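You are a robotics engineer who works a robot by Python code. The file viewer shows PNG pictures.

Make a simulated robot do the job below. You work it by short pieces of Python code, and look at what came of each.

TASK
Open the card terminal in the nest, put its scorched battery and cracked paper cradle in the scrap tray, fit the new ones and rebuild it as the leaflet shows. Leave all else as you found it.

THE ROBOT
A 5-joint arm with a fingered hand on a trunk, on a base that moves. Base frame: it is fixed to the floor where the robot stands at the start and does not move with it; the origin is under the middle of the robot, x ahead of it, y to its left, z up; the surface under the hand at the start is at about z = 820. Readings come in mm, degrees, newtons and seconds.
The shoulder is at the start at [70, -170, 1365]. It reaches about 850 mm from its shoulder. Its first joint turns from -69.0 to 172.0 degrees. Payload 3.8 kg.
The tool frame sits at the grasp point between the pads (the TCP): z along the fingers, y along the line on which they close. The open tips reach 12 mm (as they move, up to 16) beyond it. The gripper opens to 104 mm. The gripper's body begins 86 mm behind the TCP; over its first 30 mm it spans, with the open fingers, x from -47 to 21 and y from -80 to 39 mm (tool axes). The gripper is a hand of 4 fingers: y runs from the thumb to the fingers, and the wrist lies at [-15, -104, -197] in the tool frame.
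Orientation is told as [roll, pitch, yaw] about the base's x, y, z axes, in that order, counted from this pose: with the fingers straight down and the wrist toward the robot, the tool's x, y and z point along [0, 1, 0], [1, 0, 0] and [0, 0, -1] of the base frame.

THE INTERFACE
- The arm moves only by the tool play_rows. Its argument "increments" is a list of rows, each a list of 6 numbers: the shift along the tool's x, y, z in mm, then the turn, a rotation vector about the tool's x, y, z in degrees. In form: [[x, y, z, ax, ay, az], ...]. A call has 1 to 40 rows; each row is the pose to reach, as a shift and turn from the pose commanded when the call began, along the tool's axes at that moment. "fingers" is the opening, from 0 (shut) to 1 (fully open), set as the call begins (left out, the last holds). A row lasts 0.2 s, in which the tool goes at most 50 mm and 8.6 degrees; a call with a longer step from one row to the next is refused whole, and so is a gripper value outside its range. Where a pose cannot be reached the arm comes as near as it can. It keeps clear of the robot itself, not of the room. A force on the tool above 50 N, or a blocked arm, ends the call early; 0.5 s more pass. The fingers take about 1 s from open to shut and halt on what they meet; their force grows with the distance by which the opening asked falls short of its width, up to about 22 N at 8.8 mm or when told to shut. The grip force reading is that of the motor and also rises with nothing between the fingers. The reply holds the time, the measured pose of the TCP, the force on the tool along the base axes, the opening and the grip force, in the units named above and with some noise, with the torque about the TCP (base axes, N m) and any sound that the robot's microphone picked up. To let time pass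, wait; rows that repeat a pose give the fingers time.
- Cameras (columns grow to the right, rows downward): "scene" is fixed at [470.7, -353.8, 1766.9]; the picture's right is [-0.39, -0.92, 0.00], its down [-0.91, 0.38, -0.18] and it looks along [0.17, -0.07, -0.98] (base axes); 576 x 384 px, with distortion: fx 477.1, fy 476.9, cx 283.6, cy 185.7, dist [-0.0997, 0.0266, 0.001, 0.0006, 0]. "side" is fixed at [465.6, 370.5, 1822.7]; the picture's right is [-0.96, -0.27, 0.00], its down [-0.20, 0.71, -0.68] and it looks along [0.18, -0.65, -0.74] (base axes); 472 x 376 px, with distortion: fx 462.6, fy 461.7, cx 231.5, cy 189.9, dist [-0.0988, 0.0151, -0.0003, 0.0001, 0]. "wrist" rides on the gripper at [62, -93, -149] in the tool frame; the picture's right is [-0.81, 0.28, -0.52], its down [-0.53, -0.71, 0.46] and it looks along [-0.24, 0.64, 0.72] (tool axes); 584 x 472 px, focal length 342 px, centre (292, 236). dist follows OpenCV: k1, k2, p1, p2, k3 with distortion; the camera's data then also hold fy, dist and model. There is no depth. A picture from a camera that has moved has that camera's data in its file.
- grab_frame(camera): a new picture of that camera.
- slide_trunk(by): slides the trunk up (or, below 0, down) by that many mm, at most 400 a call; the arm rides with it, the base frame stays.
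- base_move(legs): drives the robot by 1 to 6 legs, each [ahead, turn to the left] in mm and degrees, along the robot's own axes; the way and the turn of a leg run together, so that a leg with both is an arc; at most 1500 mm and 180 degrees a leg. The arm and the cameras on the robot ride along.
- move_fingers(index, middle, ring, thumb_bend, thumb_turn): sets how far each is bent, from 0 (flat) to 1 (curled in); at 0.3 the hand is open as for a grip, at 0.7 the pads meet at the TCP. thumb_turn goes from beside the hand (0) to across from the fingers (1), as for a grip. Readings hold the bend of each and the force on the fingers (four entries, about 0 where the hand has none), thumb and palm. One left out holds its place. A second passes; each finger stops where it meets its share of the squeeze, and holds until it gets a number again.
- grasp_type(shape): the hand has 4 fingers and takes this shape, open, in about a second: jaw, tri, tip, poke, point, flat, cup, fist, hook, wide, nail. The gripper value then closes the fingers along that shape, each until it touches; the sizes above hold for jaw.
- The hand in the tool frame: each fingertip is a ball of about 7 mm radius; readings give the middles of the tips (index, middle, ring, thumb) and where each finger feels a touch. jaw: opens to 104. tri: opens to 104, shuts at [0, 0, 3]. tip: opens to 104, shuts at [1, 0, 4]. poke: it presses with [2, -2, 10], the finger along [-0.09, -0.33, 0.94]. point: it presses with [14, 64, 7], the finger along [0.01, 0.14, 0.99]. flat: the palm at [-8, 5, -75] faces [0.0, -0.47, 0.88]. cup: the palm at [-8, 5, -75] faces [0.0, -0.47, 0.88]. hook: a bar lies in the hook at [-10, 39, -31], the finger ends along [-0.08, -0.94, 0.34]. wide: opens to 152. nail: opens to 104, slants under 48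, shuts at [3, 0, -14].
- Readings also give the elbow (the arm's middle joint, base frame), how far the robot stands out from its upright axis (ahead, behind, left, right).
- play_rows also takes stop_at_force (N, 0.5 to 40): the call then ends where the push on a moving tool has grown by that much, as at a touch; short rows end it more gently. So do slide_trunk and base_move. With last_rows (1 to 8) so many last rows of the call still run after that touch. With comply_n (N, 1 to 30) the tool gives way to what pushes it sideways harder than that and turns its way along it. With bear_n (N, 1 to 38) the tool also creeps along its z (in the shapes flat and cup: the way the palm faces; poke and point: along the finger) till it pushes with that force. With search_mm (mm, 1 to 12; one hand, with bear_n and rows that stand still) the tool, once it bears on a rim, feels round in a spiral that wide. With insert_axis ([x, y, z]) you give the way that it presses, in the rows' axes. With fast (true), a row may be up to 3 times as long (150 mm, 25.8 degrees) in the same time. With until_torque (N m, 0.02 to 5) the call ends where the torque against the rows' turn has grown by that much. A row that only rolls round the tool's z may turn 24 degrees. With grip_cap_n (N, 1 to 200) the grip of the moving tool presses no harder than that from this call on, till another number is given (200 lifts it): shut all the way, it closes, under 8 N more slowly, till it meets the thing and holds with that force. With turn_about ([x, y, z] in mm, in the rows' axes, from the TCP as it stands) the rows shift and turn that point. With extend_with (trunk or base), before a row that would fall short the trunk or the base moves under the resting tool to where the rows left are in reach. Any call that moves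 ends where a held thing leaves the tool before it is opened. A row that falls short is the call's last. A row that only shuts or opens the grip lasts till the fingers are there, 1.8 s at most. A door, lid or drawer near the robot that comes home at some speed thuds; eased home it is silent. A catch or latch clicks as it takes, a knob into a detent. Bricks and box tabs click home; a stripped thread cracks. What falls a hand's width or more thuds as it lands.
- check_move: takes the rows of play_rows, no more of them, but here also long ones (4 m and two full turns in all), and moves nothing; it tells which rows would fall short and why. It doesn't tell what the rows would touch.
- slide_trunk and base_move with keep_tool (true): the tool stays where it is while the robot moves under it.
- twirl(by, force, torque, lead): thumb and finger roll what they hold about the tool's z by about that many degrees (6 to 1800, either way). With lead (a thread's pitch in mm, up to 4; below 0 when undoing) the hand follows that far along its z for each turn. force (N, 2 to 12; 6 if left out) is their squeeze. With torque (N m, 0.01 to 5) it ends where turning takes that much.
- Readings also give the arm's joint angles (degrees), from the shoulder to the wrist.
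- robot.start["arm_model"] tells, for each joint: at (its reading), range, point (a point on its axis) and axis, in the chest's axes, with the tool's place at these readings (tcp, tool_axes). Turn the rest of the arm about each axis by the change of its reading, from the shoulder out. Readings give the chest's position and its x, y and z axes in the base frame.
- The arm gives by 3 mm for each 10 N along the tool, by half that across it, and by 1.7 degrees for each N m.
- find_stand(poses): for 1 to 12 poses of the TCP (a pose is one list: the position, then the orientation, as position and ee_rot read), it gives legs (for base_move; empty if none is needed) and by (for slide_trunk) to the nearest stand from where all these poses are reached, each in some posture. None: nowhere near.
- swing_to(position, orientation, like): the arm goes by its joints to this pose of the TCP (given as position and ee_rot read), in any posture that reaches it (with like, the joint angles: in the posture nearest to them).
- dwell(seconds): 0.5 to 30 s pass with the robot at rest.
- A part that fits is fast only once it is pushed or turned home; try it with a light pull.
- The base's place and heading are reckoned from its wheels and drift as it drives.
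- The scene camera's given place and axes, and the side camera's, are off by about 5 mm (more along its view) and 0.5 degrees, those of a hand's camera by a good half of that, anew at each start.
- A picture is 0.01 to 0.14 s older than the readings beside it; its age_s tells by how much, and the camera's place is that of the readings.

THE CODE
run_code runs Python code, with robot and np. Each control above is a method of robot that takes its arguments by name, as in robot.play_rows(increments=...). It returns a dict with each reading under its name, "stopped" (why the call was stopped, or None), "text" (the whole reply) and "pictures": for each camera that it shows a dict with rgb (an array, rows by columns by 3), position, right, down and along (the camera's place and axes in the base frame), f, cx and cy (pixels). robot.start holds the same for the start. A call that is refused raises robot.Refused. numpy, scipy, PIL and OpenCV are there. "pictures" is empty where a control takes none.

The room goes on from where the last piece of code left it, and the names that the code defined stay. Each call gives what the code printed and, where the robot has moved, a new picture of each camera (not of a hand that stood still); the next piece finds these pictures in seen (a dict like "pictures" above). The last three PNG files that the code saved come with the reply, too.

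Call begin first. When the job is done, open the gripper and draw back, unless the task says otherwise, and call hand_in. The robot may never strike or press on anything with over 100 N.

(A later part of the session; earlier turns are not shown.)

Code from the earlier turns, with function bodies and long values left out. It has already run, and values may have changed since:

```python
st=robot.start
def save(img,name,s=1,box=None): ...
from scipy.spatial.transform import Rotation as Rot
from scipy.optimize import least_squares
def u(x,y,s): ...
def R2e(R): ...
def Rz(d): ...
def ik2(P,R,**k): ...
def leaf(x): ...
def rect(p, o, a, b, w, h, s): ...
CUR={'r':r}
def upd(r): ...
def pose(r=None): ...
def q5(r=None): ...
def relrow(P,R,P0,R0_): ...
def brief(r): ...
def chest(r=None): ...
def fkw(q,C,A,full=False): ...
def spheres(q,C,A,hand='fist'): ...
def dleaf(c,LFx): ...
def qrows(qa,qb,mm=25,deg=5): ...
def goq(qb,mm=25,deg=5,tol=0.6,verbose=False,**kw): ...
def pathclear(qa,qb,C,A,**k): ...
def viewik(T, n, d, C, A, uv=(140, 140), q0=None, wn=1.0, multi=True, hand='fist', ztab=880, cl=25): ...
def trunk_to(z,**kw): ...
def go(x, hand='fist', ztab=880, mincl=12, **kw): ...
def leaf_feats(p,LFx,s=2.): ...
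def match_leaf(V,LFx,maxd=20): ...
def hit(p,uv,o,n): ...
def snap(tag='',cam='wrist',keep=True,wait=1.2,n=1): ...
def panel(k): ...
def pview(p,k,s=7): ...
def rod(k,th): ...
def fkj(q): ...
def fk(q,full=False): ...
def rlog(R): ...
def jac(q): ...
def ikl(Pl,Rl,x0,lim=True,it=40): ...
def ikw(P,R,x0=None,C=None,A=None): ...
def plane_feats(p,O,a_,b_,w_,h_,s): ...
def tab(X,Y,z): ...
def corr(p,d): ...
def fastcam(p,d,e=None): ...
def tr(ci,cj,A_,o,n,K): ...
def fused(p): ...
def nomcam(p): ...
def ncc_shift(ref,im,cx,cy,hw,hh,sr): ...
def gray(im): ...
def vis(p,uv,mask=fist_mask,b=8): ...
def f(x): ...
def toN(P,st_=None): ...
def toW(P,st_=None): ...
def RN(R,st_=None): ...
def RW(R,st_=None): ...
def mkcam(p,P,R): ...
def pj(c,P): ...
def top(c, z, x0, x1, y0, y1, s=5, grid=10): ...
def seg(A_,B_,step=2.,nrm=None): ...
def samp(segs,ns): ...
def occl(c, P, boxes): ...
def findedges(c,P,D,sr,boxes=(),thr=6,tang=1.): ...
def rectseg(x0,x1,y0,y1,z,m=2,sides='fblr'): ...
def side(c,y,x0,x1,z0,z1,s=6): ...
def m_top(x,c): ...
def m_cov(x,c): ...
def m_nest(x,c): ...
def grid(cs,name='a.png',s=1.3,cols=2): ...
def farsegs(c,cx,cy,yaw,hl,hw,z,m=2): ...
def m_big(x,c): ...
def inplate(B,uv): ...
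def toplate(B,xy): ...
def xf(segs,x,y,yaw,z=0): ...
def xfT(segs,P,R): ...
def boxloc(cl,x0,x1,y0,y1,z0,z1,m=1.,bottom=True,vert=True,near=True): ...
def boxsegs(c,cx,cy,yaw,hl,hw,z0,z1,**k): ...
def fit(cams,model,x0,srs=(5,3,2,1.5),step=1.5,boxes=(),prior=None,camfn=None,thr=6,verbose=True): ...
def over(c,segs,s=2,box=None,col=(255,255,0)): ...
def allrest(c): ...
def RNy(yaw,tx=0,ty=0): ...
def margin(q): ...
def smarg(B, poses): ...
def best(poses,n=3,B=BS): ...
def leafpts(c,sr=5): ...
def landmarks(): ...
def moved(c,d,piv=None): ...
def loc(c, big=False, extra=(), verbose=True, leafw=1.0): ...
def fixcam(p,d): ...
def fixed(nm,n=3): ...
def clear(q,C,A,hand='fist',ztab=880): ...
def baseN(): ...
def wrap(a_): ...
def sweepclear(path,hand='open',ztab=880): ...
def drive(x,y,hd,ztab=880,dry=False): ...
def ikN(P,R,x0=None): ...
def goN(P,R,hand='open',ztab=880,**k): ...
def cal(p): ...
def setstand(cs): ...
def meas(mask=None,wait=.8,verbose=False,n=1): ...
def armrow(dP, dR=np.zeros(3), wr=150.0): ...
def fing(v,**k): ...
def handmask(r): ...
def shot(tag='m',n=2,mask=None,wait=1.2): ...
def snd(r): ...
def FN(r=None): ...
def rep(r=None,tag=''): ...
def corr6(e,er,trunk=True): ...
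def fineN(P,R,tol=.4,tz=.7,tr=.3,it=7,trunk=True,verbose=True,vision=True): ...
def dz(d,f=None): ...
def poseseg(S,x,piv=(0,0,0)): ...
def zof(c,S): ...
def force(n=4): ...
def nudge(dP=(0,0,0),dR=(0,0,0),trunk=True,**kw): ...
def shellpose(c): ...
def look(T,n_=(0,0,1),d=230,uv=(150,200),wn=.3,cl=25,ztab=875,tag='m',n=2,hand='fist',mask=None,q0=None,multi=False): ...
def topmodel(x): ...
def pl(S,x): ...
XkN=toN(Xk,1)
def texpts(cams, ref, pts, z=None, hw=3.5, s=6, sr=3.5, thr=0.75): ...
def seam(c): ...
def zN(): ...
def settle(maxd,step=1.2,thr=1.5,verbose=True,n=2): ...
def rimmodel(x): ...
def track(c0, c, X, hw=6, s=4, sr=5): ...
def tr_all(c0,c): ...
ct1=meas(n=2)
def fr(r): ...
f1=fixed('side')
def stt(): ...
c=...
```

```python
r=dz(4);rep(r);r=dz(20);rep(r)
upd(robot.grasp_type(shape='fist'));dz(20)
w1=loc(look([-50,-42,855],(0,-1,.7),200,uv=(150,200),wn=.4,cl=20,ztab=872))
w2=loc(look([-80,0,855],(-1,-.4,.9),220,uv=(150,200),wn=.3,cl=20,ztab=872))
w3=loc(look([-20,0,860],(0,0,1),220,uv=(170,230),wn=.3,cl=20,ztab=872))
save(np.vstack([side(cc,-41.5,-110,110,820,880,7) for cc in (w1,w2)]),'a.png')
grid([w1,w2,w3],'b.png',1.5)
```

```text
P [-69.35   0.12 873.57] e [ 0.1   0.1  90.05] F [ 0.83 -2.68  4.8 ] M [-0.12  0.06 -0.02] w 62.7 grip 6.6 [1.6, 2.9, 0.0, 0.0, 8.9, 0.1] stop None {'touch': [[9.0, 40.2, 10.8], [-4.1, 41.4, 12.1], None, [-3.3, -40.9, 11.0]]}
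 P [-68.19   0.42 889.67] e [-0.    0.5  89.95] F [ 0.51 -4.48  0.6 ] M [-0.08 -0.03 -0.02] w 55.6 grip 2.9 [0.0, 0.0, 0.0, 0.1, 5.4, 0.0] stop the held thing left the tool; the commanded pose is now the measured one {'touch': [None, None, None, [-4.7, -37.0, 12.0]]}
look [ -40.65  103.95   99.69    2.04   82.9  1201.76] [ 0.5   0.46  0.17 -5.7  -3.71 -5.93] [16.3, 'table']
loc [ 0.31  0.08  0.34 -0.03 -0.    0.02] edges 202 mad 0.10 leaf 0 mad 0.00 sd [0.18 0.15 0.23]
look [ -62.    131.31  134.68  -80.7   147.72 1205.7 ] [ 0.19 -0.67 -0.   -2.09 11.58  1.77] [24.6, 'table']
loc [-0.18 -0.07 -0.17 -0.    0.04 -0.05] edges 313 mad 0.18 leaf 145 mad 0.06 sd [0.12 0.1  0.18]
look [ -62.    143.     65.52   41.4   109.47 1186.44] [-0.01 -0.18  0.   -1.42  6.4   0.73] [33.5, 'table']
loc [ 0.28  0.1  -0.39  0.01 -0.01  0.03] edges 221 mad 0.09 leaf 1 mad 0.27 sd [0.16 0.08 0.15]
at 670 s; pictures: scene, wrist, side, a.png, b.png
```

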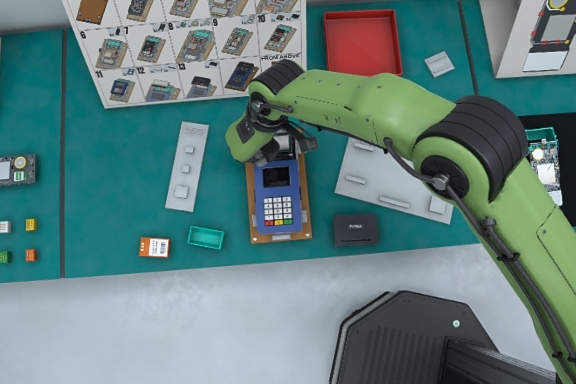

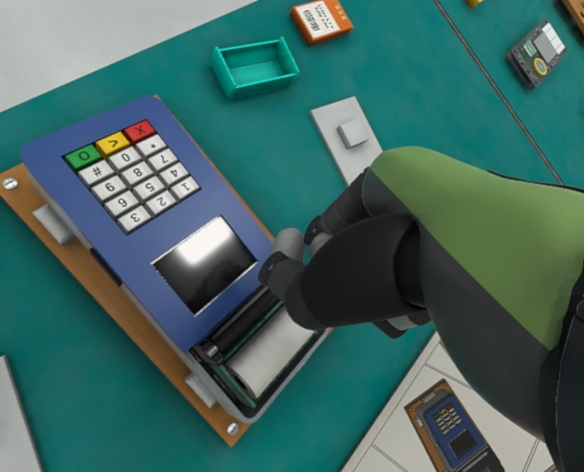

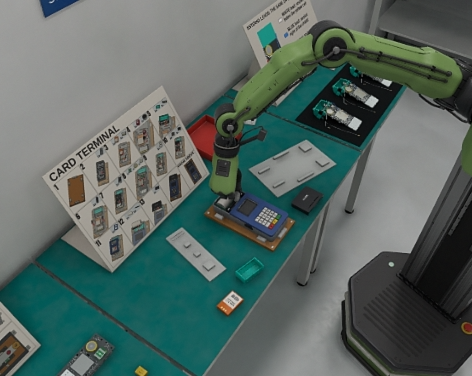

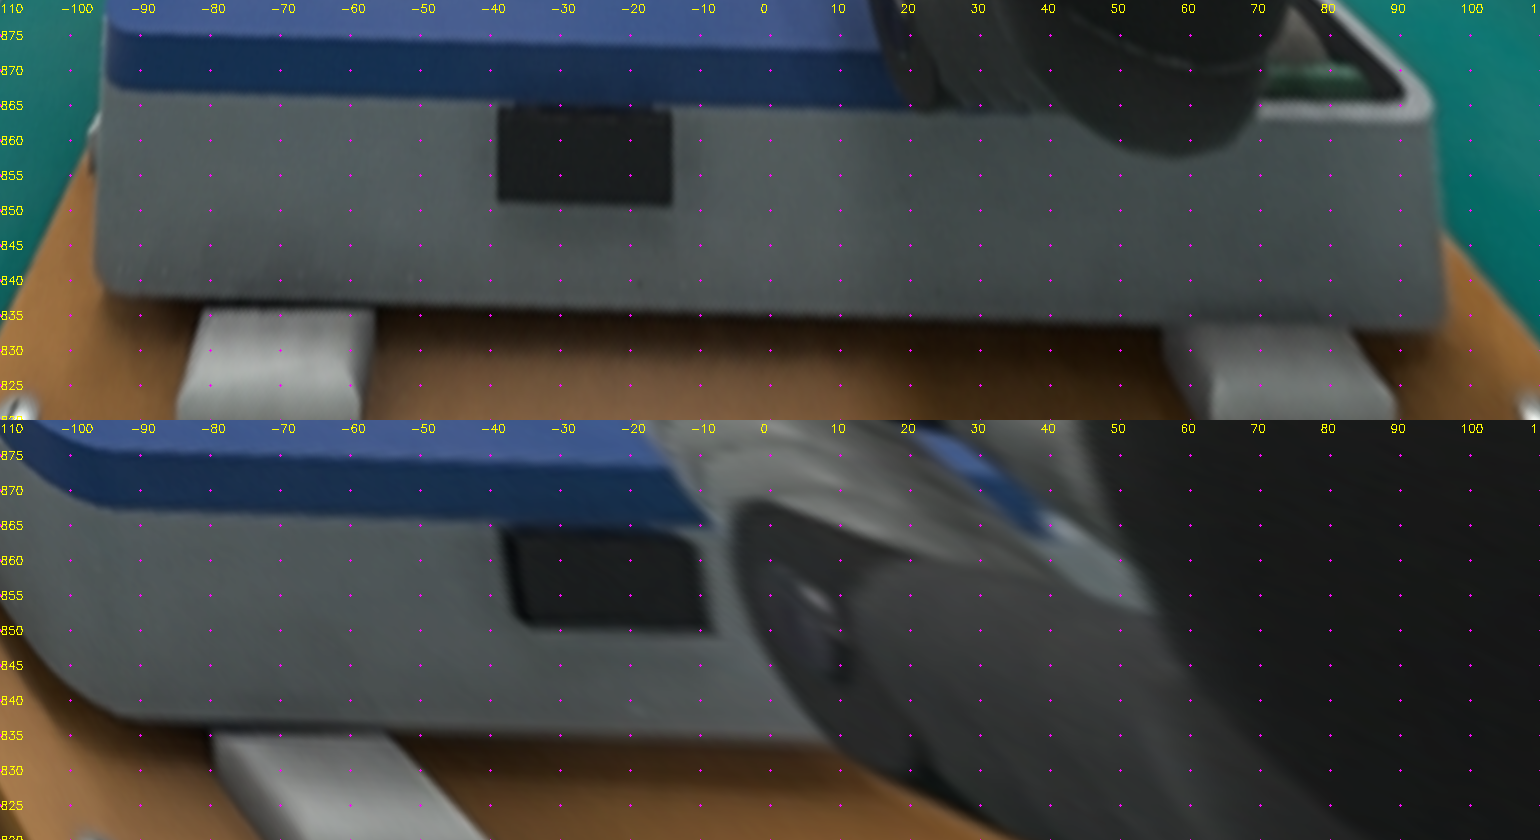

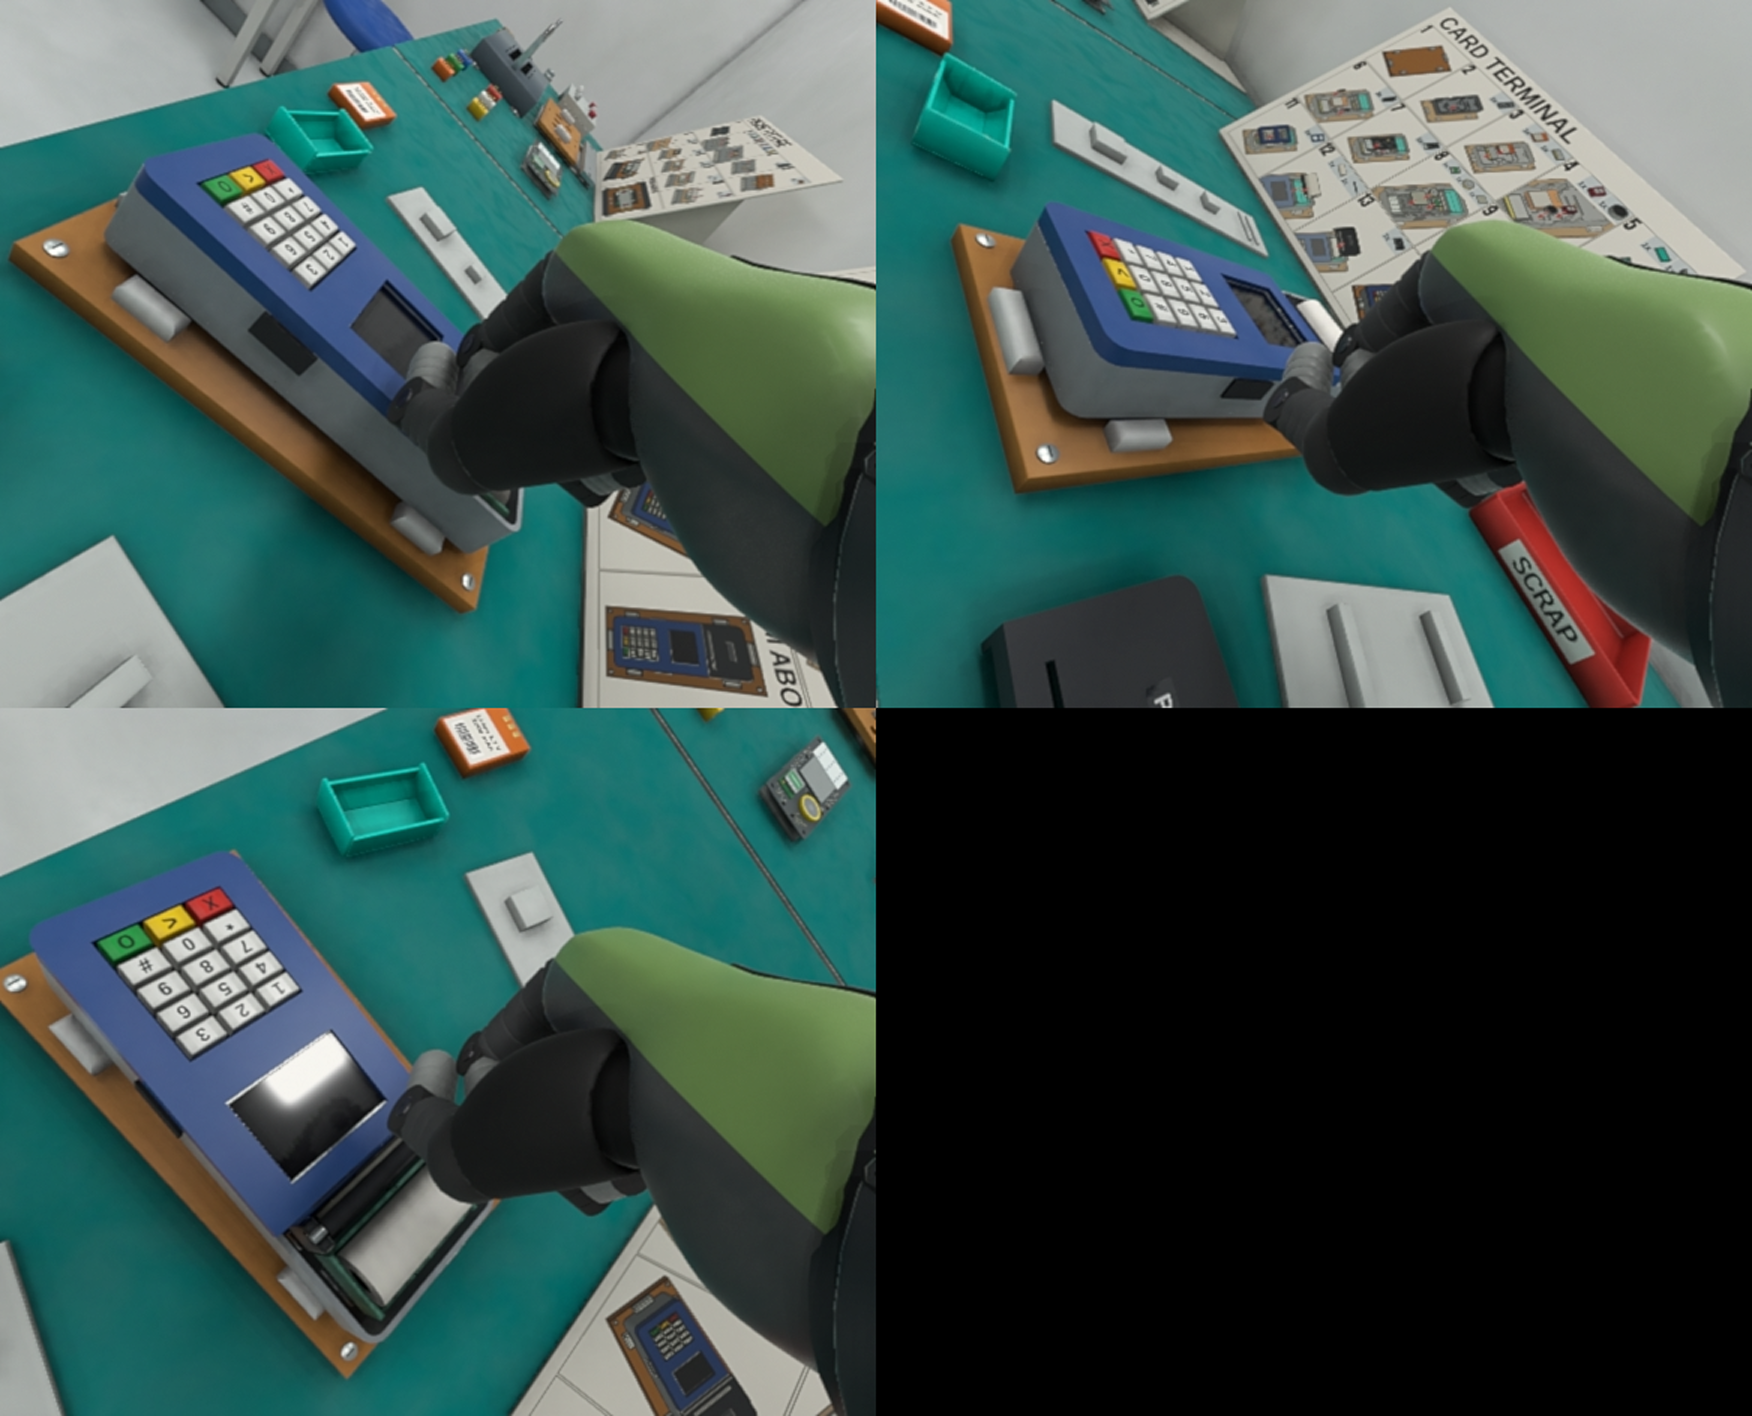

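```python
S_OUT=[([-88,42.05,864],[36,42.05,864]),([-88,-42.05,864],[36,-42.05,864]),([-98.5,-32,864],[-98.5,32,864])]+rectseg(-12,26.3,-25.9,25.9,864)
def f_(x):
    R=Rot.from_rotvec(np.radians(x[3:])).as_matrix();piv=np.array([0,0,830.])
    T=lambda X:piv+x[:3]+R@(np.array(X,float)-piv)
    o=[]
    for c,pts in ((w3,[(XkN[0],(283,985)),(XkN[2],(205,1035)),(XkN[12],(209,903)),(XkN[14],(125,941))]),(w1,[(XkN[0],(343,241)),(XkN[2],(311,267)),(XkN[12],(270,170)),(XkN[14],(222,186))]),(w2,[(XkN[12],(1104-876,244)),(XkN[14],(1138-876,303)),(XkN[2],(1222-876,321))])):
        for X,uv in pts: o+=list(pj(c,T(X))[0]-u(uv[0],uv[1]%708,1.5))
    return o
x0=least_squares(f_,np.zeros(6)).x;print(x0,np.std(f_(x0)))
xs=fit([w1,w2,w3],lambda x,c:poseseg(S_OUT,x,(0,0,830)),x0,srs=(4,2,1.5))
R=Rot.from_rotvec(np.radians(xs[3:])).as_matrix()
for X in ([-70,-42,830],[70,-42,830],[-70,42,830],[70,42,830],[-98,0,830],[98,0,830],[-98,-35,830],[98,-35,830]): print(X,np.array([0,0,830])+xs[:3]+R@(np.array(X)-[0,0,830]))
grid([over(cc,poseseg(S_OUT,xs,(0,0,830)),1.5) for cc in (w1,w3)],s=1)
f1=fixed('side');save(f1['rgb'][160:270,190:310],'b.png',7)
```

```text
[ 0.39 -0.21  4.78 -6.28 -0.6  -0.87] 0.9283186972795587
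fit [-0.21 -3.18  4.56 -6.14  0.16 -1.43] n 773 mad 0.19 inl 0.86 sd [0.04 0.05 0.05 0.05 0.04 0.05]
[-70, -42, 830] [-71.23 -43.17 839.16]
[70, -42, 830] [ 68.72 -46.69 838.95]
[-70, 42, 830] [-69.15  40.32 830.17]
[70, 42, 830] [ 70.81  36.81 829.96]
[-98, 0, 830] [-98.18  -0.72 834.71]
[98, 0, 830] [ 97.76  -5.64 834.42]
[-98, -35, 830] [-99.05 -35.51 838.45]
[98, -35, 830] [ 96.89 -40.43 838.16]
at 670 s; pictures: a.png, b.png
```

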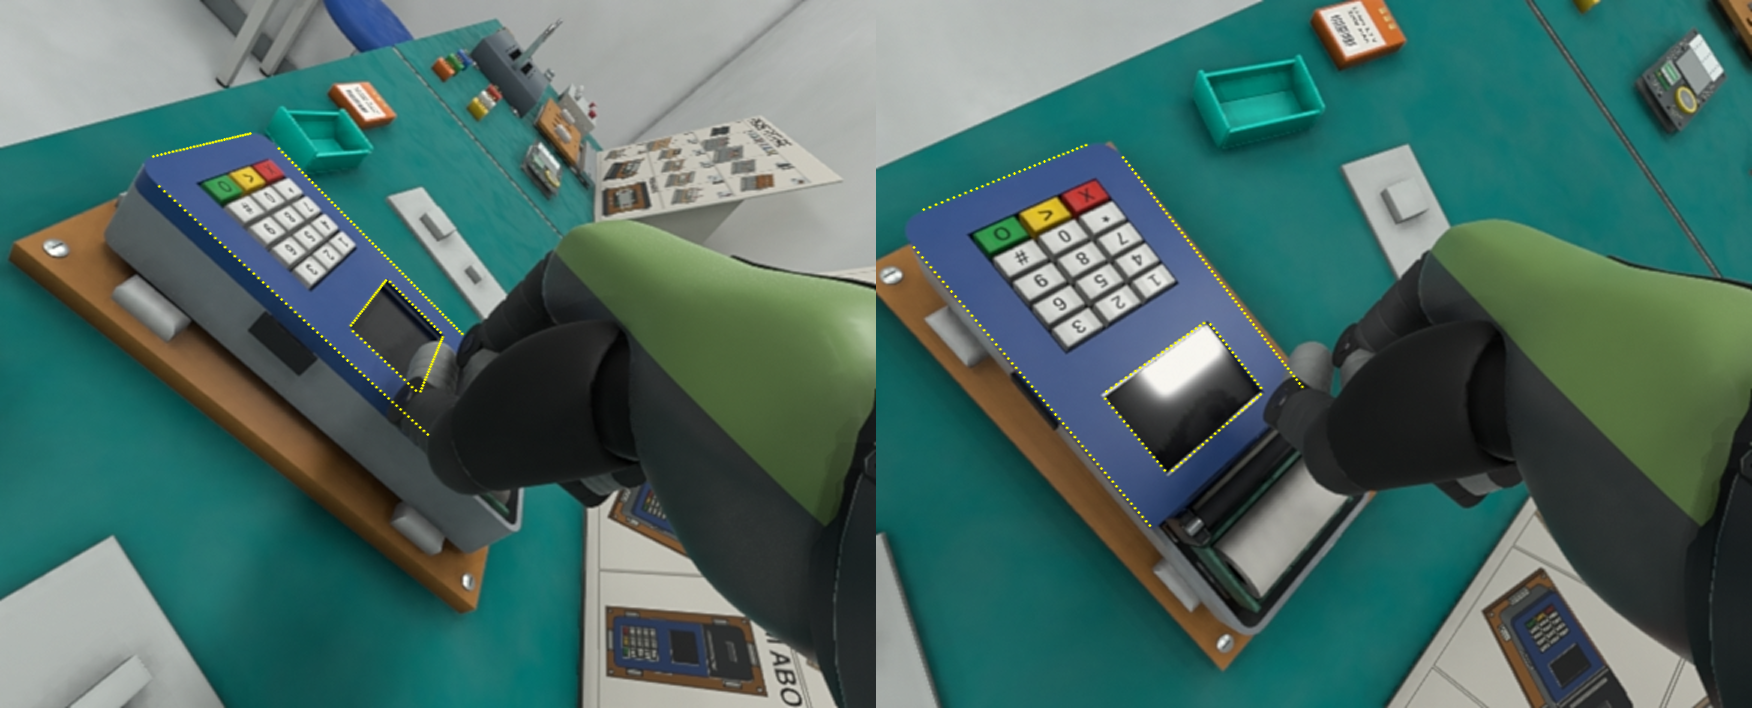

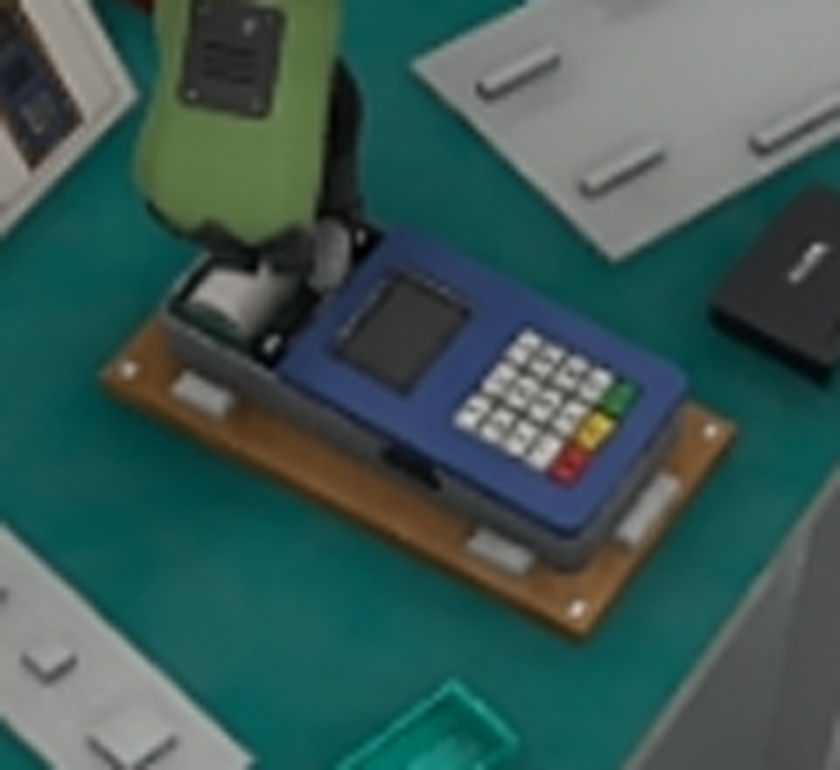

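```python
goN([35,-3,935],RNy(90),hand='fist')
upd(robot.grasp_type(shape='tri'));fing(1)
c=fineN([35,-2.3,900],RNy(89),it=2)
r=dz(855.5-c['P'][2],3);rep(r)
r=fing(0,grip_cap_n=6);upd(robot.dwell(seconds=2));rep();c=meas();print(c['P'],force(2))
def tpose(c,x0): return fit([c],lambda x,c:poseseg(S_OUT,x,(0,0,830)),x0,srs=(5,3,1.5),prior=[1,3,3,4,1,1.5],verbose=False)
xs=tpose(c,xs);print(xs)
for k in range(5):
    r=upd(robot.play_rows(increments=[armrow([0,1.,0])]));F=force(2);c=meas();xs=tpose(c,xs);print(c['P'],F,xs)
    if F[1]<-3.5 or xs[1]>-.3: break
```

```text
fine 1 err [ 0.21 -0.34  0.36] [-0.09 -0.14  0.26]
 P [ 36.13  -2.07 855.77] e [-0.1   0.   89.35] F [-0.76  0.05 -0.1 ] M [0.05 0.02 0.01] w 102.8 grip 0.1 [0.0, 0.0, 0.0, 0.0, 0.0, 0.1] stop None {}
 P [ 36.19  -1.94 855.87] e [-0.2   0.1  89.25] F [ 0.38  0.13 -0.3 ] M [-0.03  0.03 -0.03] w 80.3 grip 5.6 [3.2, 2.9, 0.0, 0.0, 5.7, 0.0] stop None {'touch': [[9.2, 42.9, -0.5], [-8.7, 43.3, 3.5], None, [-0.3, -41.5, 2.8]]}
[ 35.34  -2.7  855.29] [-0.47  0.58  0.4  -0.03 -0.03 -0.04]
[ 0.35 -3.63  4.86 -5.77 -0.25 -1.72]
[ 35.29  -1.58 854.85] [-0.89 -0.79  0.55 -0.06  0.02  0.05] [ 0.22 -2.84  4.69 -5.84 -0.28 -1.91]
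[ 35.28  -1.58 854.86] [-1.11 -0.6   0.45 -0.07  0.01  0.03] [ 0.21 -2.8   4.66 -5.81 -0.27 -1.9 ]
[ 35.36  -0.33 854.59] [-0.55 -0.99  0.05 -0.04  0.02  0.11] [ 0.3  -1.75  4.38 -5.83 -0.05 -1.56]
[ 35.38  -0.41 854.78] [-0.75 -0.42  0.   -0.    0.02  0.11] [ 0.23 -1.76  4.37 -5.83 -0.   -1.59]
[ 35.34   0.8  854.74] [ 0.71 -1.87  0.2   0.06  0.01  0.17] [ 0.21 -1.12  4.3  -5.68 -0.03 -1.09]
at 698 s; pictures: scene, wrist, side
```

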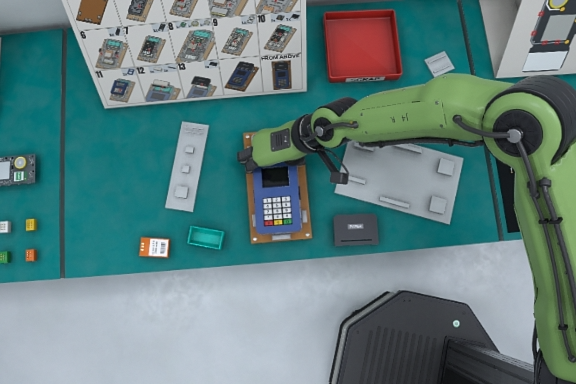

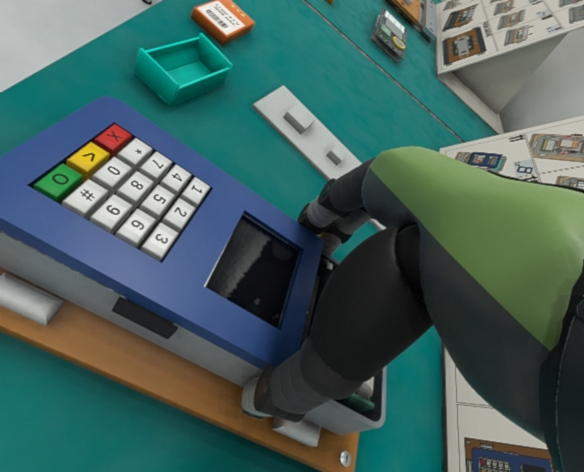

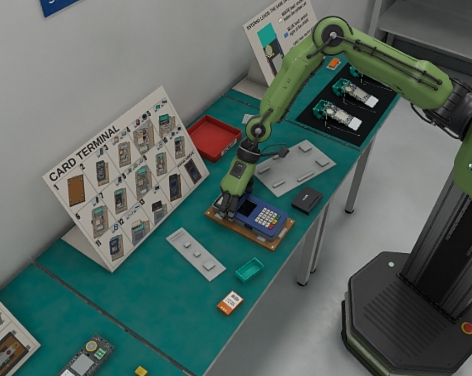

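```python
r=nudge([0,1.,0],[0,0,1.2]);F=force(2);c=meas();xs=tpose(c,xs);print(c['P'],R2e(c['R']),F,xs)
for k in range(6):
    r=dz(-1.2);F=force(2);c=meas();xs=tpose(c,xs);print(c['P'],F,xs,[(k,v) for k,v in snd(r).items() if k!='touch'])
    if F[2]>5 or abs(xs[3])<1: break
```

```text
[ 35.39   1.98 854.96] [-0.78  0.93 89.82] [-0.14 -0.95 -0.75  0.06  0.04  0.16] [-0.13 -0.34  4.58 -5.94 -0.07 -0.53]
[ 34.71   2.09 854.04] [ 0.2  -0.88 -0.6   0.08  0.01  0.1 ] [-0.21 -0.39  4.12 -5.76 -0.01 -0.64] []
[ 35.11   2.16 852.75] [ 0.01 -2.59  1.05  0.1  -0.01  0.05] [-0.05 -0.28  3.64 -4.71 -0.13 -0.5 ] []
[ 35.22   2.09 852.3 ] [-0.16 -1.96  1.1   0.14 -0.02  0.03] [-0.08 -0.22  3.4  -4.45 -0.12 -0.48] []
[ 35.19   2.06 849.71] [ 0.14 -2.65  0.5   0.08  0.    0.06] [-0.23  0.42  2.03 -2.65 -0.14 -0.09] []
[ 35.45   1.93 849.22] [-0.04 -2.45  0.85  0.12  0.    0.08] [-0.04  0.52  1.81 -2.28 -0.06  0.07] []
[ 35.4    1.79 848.73] [-0.06 -2.09  0.35  0.12  0.01  0.03] [-0.17  0.61  1.48 -1.97 -0.01  0.09] []
at 715 s; pictures: scene, wrist, side
```

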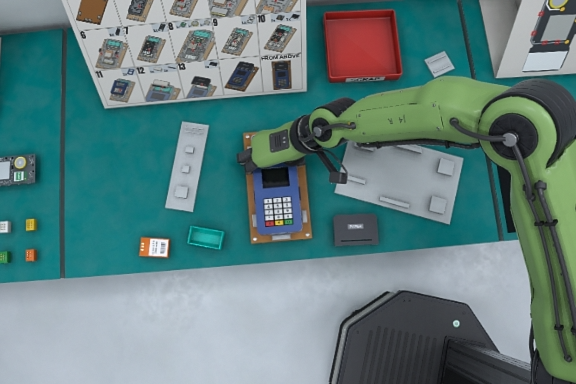

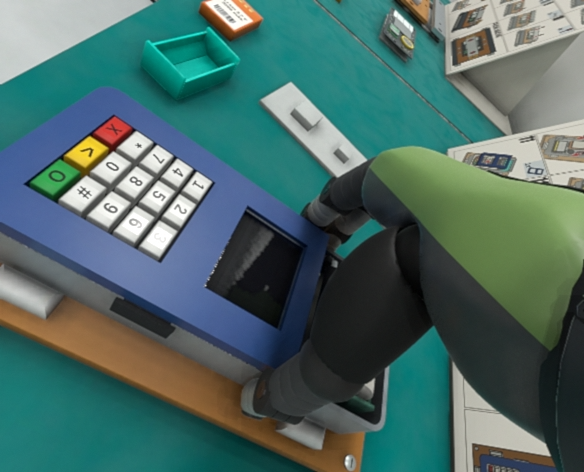

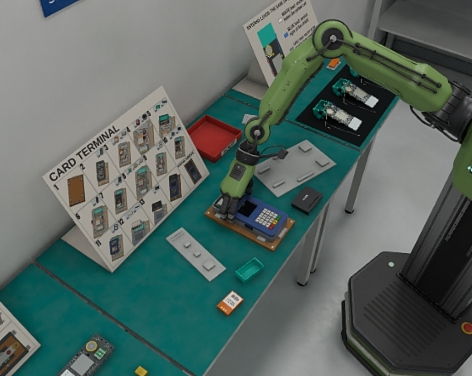

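```python
r=upd(robot.play_rows(increments=[armrow([0,-1.2,0])]))
for k in range(2):
    r=dz(-1.2);F=force(2);c=meas();xs=tpose(c,xs);print(c['P'],F,xs)
def release(v=1):
    r=fing(v,grip_cap_n=200)
    for k in range(3):
        if max(r['finger forces'])<.4 and abs(r['width']-104*v)<8: break
        r=upd(robot.dwell(seconds=.7))
    print('released w',r['width'],r['finger forces'],[(k,v) for k,v in snd(r).items()]);return r
release();c=meas();xs=tpose(c,xs);print(xs)
dz(45);c=meas();xs=tpose(c,xs);print(xs)
save(side(c,-41.7,-110,110,820,880,7),'a.png')
```

```text
[ 35.65   0.82 847.2 ] [ 0.26 -1.34  1.5   0.15  0.01  0.01] [-0.06  0.71  0.54 -0.42  0.02  0.18]
[ 34.8    1.35 845.79] [ 1.   -2.25  2.4   0.09  0.01 -0.03] [-0.59  0.74 -0.01 -0.    0.16  0.53]
released w 98.2 [0.1, 0.1, 0.0, 0.0, 0.0, 0.0] []
[-0.67 -0.03 -0.   -0.02  0.26  0.11]
[ 0.62 -0.26 -0.08 -0.24  0.32  0.12]
at 729 s; pictures: scene, wrist, side, a.png
```

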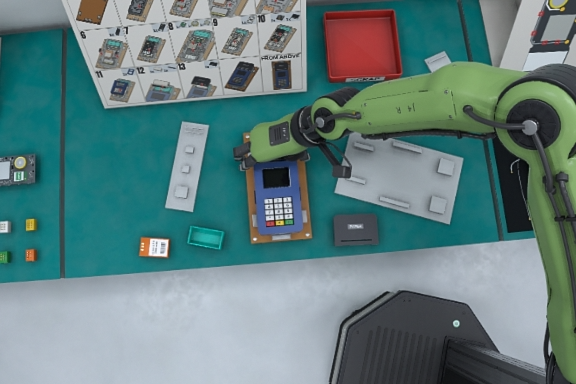

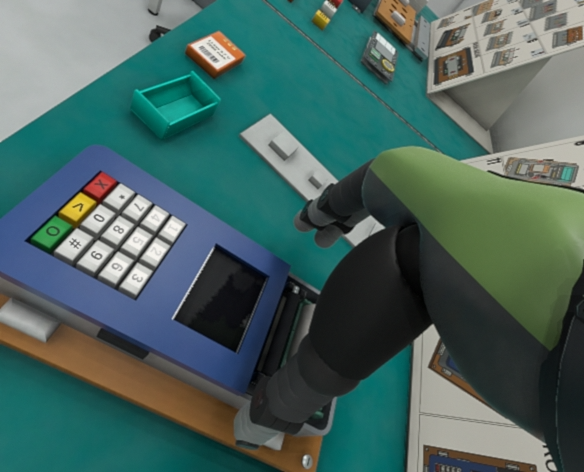

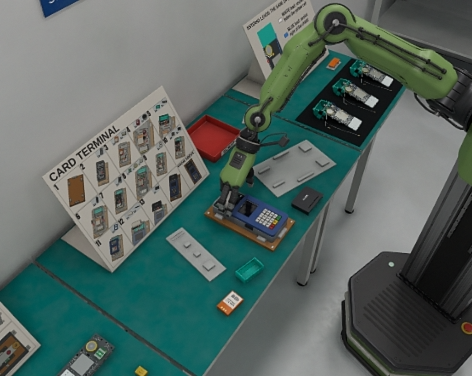

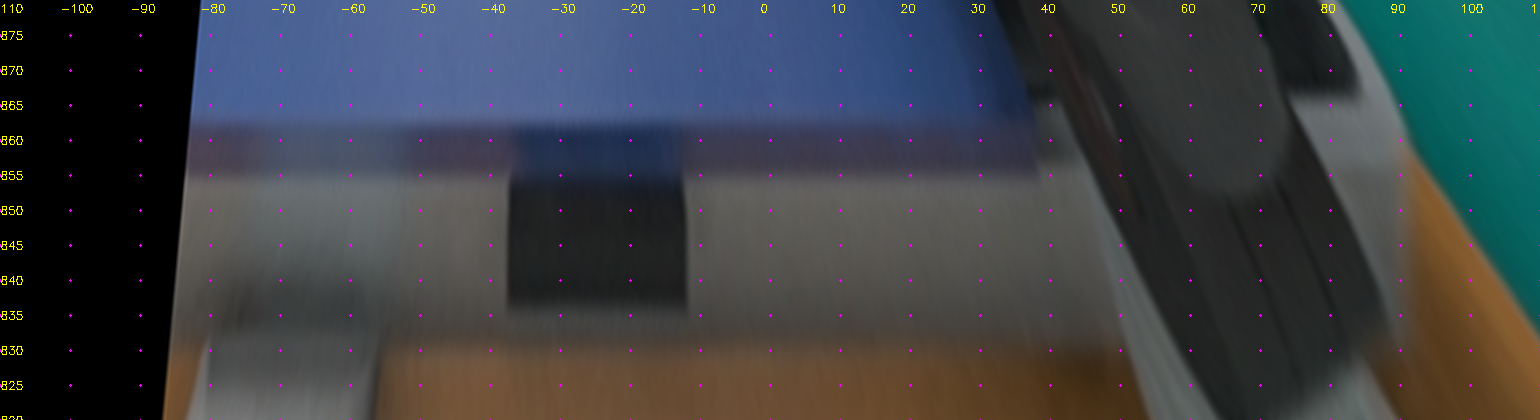

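```python
STD=set(st.keys())|{'touch','mean force',"joints allow a turn about the tool's z of"}
LOG=[]
def upd(r):
    CUR['r']=r
    ex={k:v for k,v in r.items() if k not in STD and not k.startswith('out of')}
    if ex: print('  NOTE',ex);LOG.append((r.get('time'),ex))
    return r
def snd(r): return {k:v for k,v in r.items() if k.startswith('out') or k=='touch'}
goN([-69,0,905],RNy(90));upd(robot.grasp_type(shape='tri'));fing(1,grip_cap_n=200)
r=upd(robot.move_fingers(ring=.78));r=upd(robot.move_fingers(ring=.78));print(r['bend'],r['fingertips'])
c=fineN([-69,0,880],RNy(90.1),it=3)
r=dz(864-c['P'][2],3);c=meas();print(c['P'],R2e(c['R']));fr(CUR['r'])
for b in (.755,.74,.725,.71):
    r=upd(robot.move_fingers(ring=b));fr(r)
    if r['finger forces'][2]>13: break
c=meas();print(c['P'],force(2));fr(CUR['r'])
r=upd(robot.move_fingers(ring=.77));fr(r)
```

```text
[0.3, 0.3, 0.82, 0.34, 0.97] [[9.3, 59.2, 3.1], [-8.8, 57.8, 4.2], [-24.7, -12.0, -25.6], [-0.5, -60.1, 0.9]]
fine 1 err [-0.1  -0.    0.31] [0.15 0.01 0.26]
[-68.7   -0.28 863.93] [-0.06 -0.03 90.22]
[0.3, 0.3, 0.78, 0.34, 0.97] [-25.1, -8.7, -15.3] [0.1, 0.0, 0.0, 0.0, 0.0, 0.0] 0 [-0.04  0.73 -0.1 ] None []
[0.3, 0.3, 0.75, 0.34, 0.97] [-25.9, -4.5, -8.9] [0.1, 0.0, 0.3, 0.0, 0.1, 0.0] 0 [ 0.13 -0.06 -0.1 ] None []
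[0.3, 0.3, 0.74, 0.34, 0.97] [-25.5, -0.1, -5.3] [0.0, 0.1, 8.0, 0.0, 0.0, 0.0] [-29.0, -4.2, 0.8] [ 0.65 -1.25  7.8 ] None []
[0.3, 0.3, 0.73, 0.34, 0.98] [-26.7, 1.9, -6.3] [0.0, 0.0, 8.8, 0.0, 0.1, 0.0] [-26.9, -0.7, 1.0] [-1.98  1.11  8.7 ] None []
[0.3, 0.3, 0.72, 0.34, 0.98] [-26.1, 4.1, -5.5] [0.0, 0.0, 8.5, 0.1, 0.1, 0.0] [-26.6, 0.8, 0.8] [ 0.48 -2.59  8.5 ] None []
[-68.95   2.42 867.45] [-0.01 -0.11 10.05  0.02 -0.31  0.  ]
[0.3, 0.3, 0.73, 0.34, 0.98] [-26.4, 2.9, -4.6] [0.0, 0.0, 8.9, 0.0, 0.1, 0.0] [-25.7, -0.5, 2.6] [1.88 0.98 9.2 ] None []
[0.3, 0.3, 0.77, 0.34, 0.98] [-24.7, -8.1, -12.1] [0.1, 0.0, 0.0, 0.1, 0.2, 0.0] 0 [ 0.23 -0.34 -0.3 ] None []
at 750 s; pictures: scene, wrist, side
```

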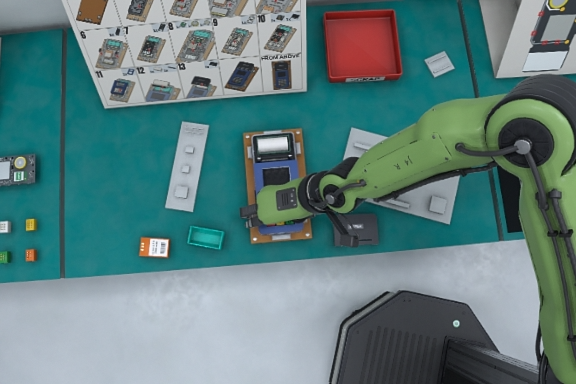

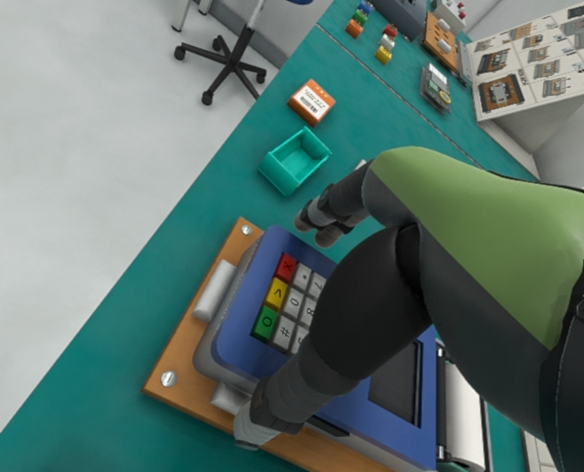

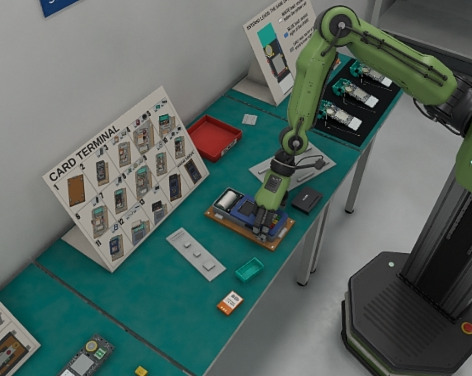

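```python
upd(robot.grasp_type(shape='tri'));fing(1,grip_cap_n=200)
c=fineN([-69,0,864.2],RNy(90.1),it=5,tz=.4,tr=.6)
r=fing(0);upd(robot.dwell(seconds=.5));rep();print(CUR['r']['fingertips'])
ct2=meas(n=2);print(ct2['P'])
for k in range(12):
    r=upd(robot.move_fingers(ring=.765))
    if r['bend'][2]<.775: break
fr(r);print(r['touch'])
def line(tag):
    r=CUR['r'];D=r['finger forces'][2];F=FN(r)
    print(tag,'z %.1f'%zN(),'F',F,'fingers',r['finger forces'],'pull~%.1f'%(D-F[2]),'touch z',[t and t[2] for t in r.get('touch',[])],'ring',r['bend'][2],r['fingertips'][2]);return D,F
```

```text
fine 0 err [ 0.06 -0.17 -0.24] [ 0.02 -0.08  0.12]
 P [-68.54   0.82 863.17] e [-0.1   0.   90.25] F [-0.46 -2.6   0.4 ] M [-0.03 -0.03 -0.03] w 78.0 grip 22.1 [10.2, 9.7, 0.0, 0.0, 23.0, 0.0] stop None {'touch': [[8.8, 43.5, 3.6], [-8.6, 43.4, 4.2], None, [-0.2, -40.5, 3.1]]}
[[8.9, 48.0, 3.5], [-9.3, 48.0, 4.2], [-25.2, -6.5, -64.1], [-0.1, -44.5, 3.8]]
[-69.18  -0.65 863.7 ]
[0.38, 0.39, 0.77, 0.44, 0.99] [-26.0, -6.4, -13.2] [10.0, 9.7, 0.0, 0.0, 22.6, 0.0] None [-0.17 -3.13  0.5 ] None []
[[9.0, 44.5, 3.9], [-9.2, 43.1, 4.2], None, [0.2, -40.0, 3.4]]
at 759 s; pictures: scene, wrist, side
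```

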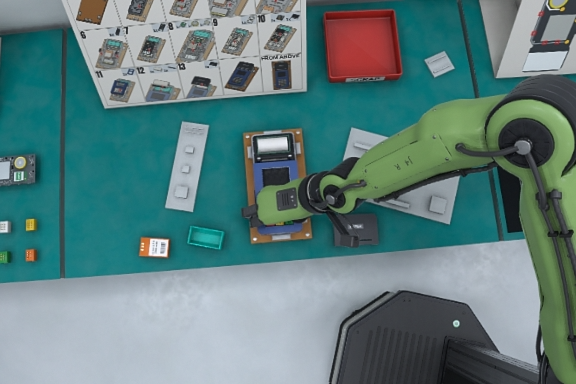

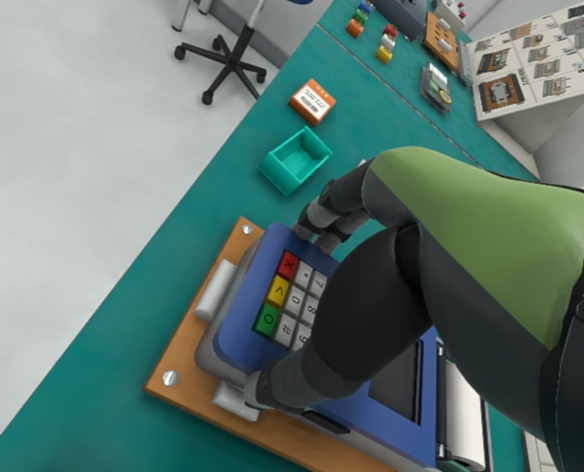

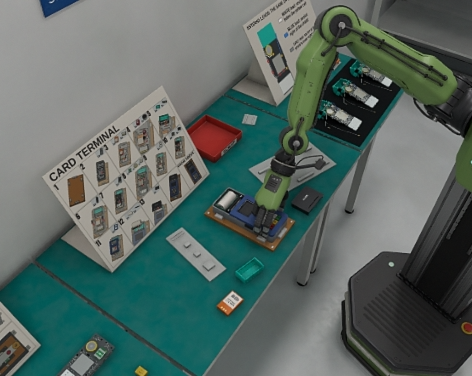

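```python
upd(robot.dwell(seconds=.5));line('start')
r=upd(robot.play_rows(increments=[armrow([0,-.9,0])]));line('ease')
b=.752;mx=0;res='none'
for k in range(6):
    b-=.011
    r=upd(robot.move_fingers(ring=b));D,F=line('ring %.3f'%b);mx=max(mx,D-F[2])
    if mx>4 and D-F[2]<2: res='released?';break
    if F[2]>-1:
        r=dz(min(4,(F[2]+1.8)*.42));D,F=line('up');mx=max(mx,D-F[2])
        if mx>4 and D-F[2]<2: res='released?';break
    t=CUR['r'].get('touch',[None]*4)
    if t[3] is None or t[3][2]>5.2 or (t[0] and t[0][2]>6.3): res='slip';break
print(res,'max pull',mx)
if res=='slip': release()
c=meas(n=2);print(c['P'],tr_all(ct2,c))
save(np.hstack([cc['rgb'][200:472,170:480] for cc in (ct2,c)]),'a.png',2.8)
```

```text
start z 863.1 F [ 0.02 -3.07  0.2 ] fingers [10.0, 9.8, 0.1, 0.0, 22.5, 0.0] pull~-0.1 touch z [4.2, 4.2, None, 3.7] ring 0.77 [-26.0, -6.4, -13.2]
ease z 863.1 F [ 0.36 -1.04  1.8 ] fingers [10.3, 10.1, 0.1, 0.0, 22.0, 0.0] pull~-1.7 touch z [3.1, 3.5, None, 2.6] ring 0.77 [-26.0, -6.4, -13.2]
ring 0.741 z 863.8 F [ 0.72 -3.25  3.6 ] fingers [9.8, 9.6, 4.4, 0.0, 22.9, 0.0] pull~0.8 touch z [3.7, 4.2, -0.7, 2.8] ring 0.75 [-25.7, -2.7, -7.2]
up z 865.7 F [-0.03 -2.02  0.8 ] fingers [10.4, 10.6, 0.6, 0.0, 22.5, 0.0] pull~-0.2 touch z [3.8, 5.3, 0.0, 2.4] ring 0.74 [-25.6, -1.7, -7.3]
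ring 0.730 z 866.8 F [-0.09 -2.15  5.9 ] fingers [10.9, 10.2, 5.5, 0.1, 22.6, 0.0] pull~-0.4 touch z [3.2, 4.4, 2.5, 3.5] ring 0.73 [-28.0, 1.6, -4.5]
up z 868.3 F [ 0.4   0.67 -0.4 ] fingers [11.4, 10.9, 0.1, 0.1, 22.2, 0.0] pull~0.5 touch z [3.1, 3.9, None, 3.2] ring 0.74 [-26.0, -1.7, -6.2]
ring 0.719 z 870.3 F [ 0.34 -1.26  5.  ] fingers [11.4, 11.0, 4.9, 0.0, 22.3, 0.0] pull~-0.1 touch z [3.6, 4.1, 5.0, 3.6] ring 0.72 [-27.4, 2.7, -2.0]
up z 869.8 F [ 0.22 -0.03 -0.1 ] fingers [11.2, 11.0, 0.0, 0.1, 22.2, 0.0] pull~0.1 touch z [2.6, 4.1, None, 3.7] ring 0.72 [-27.4, 2.7, -2.0]
ring 0.708 z 874.1 F [ 0.41 -2.08  5.6 ] fingers [11.2, 11.0, 5.9, 0.1, 22.1, 0.0] pull~0.3 touch z [4.0, 4.5, 7.8, 3.0] ring 0.69 [-26.3, 8.1, 0.6]
up z 874.5 F [ 0.51 -0.24 -0.1 ] fingers [11.3, 11.0, 0.1, 0.2, 22.2, 0.1] pull~0.2 touch z [2.8, 3.6, None, 3.0] ring 0.7 [-28.5, 7.0, 0.0]
ring 0.697 z 874.6 F [-0.25 -0.19 -0.6 ] fingers [11.3, 11.0, 0.0, 0.0, 22.2, 0.1] pull~0.6 touch z [3.3, 4.2, None, 3.0] ring 0.69 [-28.1, 9.3, -0.2]
up z 875.0 F [ 0.03 -0.09 -0.1 ] fingers [11.2, 11.0, 0.1, 0.0, 22.2, 0.0] pull~0.2 touch z [2.6, 3.7, None, 3.3] ring 0.69 [-28.1, 9.3, -0.2]
ring 0.686 z 874.7 F [-0.06 -0.13 -0.2 ] fingers [11.2, 11.0, 0.0, 0.0, 22.1, 0.0] pull~0.2 touch z [2.9, 4.4, None, 3.2] ring 0.68 [-27.4, 10.9, -0.2]
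up z 875.0 F [-0.17 -1.01  0.3 ] fingers [11.2, 11.0, 0.0, 0.0, 22.2, 0.0] pull~-0.3 touch z [3.5, 4.0, None, 2.3] ring 0.68 [-27.4, 10.9, -0.2]
none max pull 0.8000000000000007
[-69.05  -1.25 876.27] blue(3.0 across, 6.2 up, q0.46) blue2(1.6 across, 5.2 up, q0.71) key(0.6 across, 0.7 up, q0.60) side(0.2 across, 0.8 up, q0.95) roll(0.3 across, 1.6 up, q0.54)
at 771 s; pictures: scene, wrist, side, a.png
```

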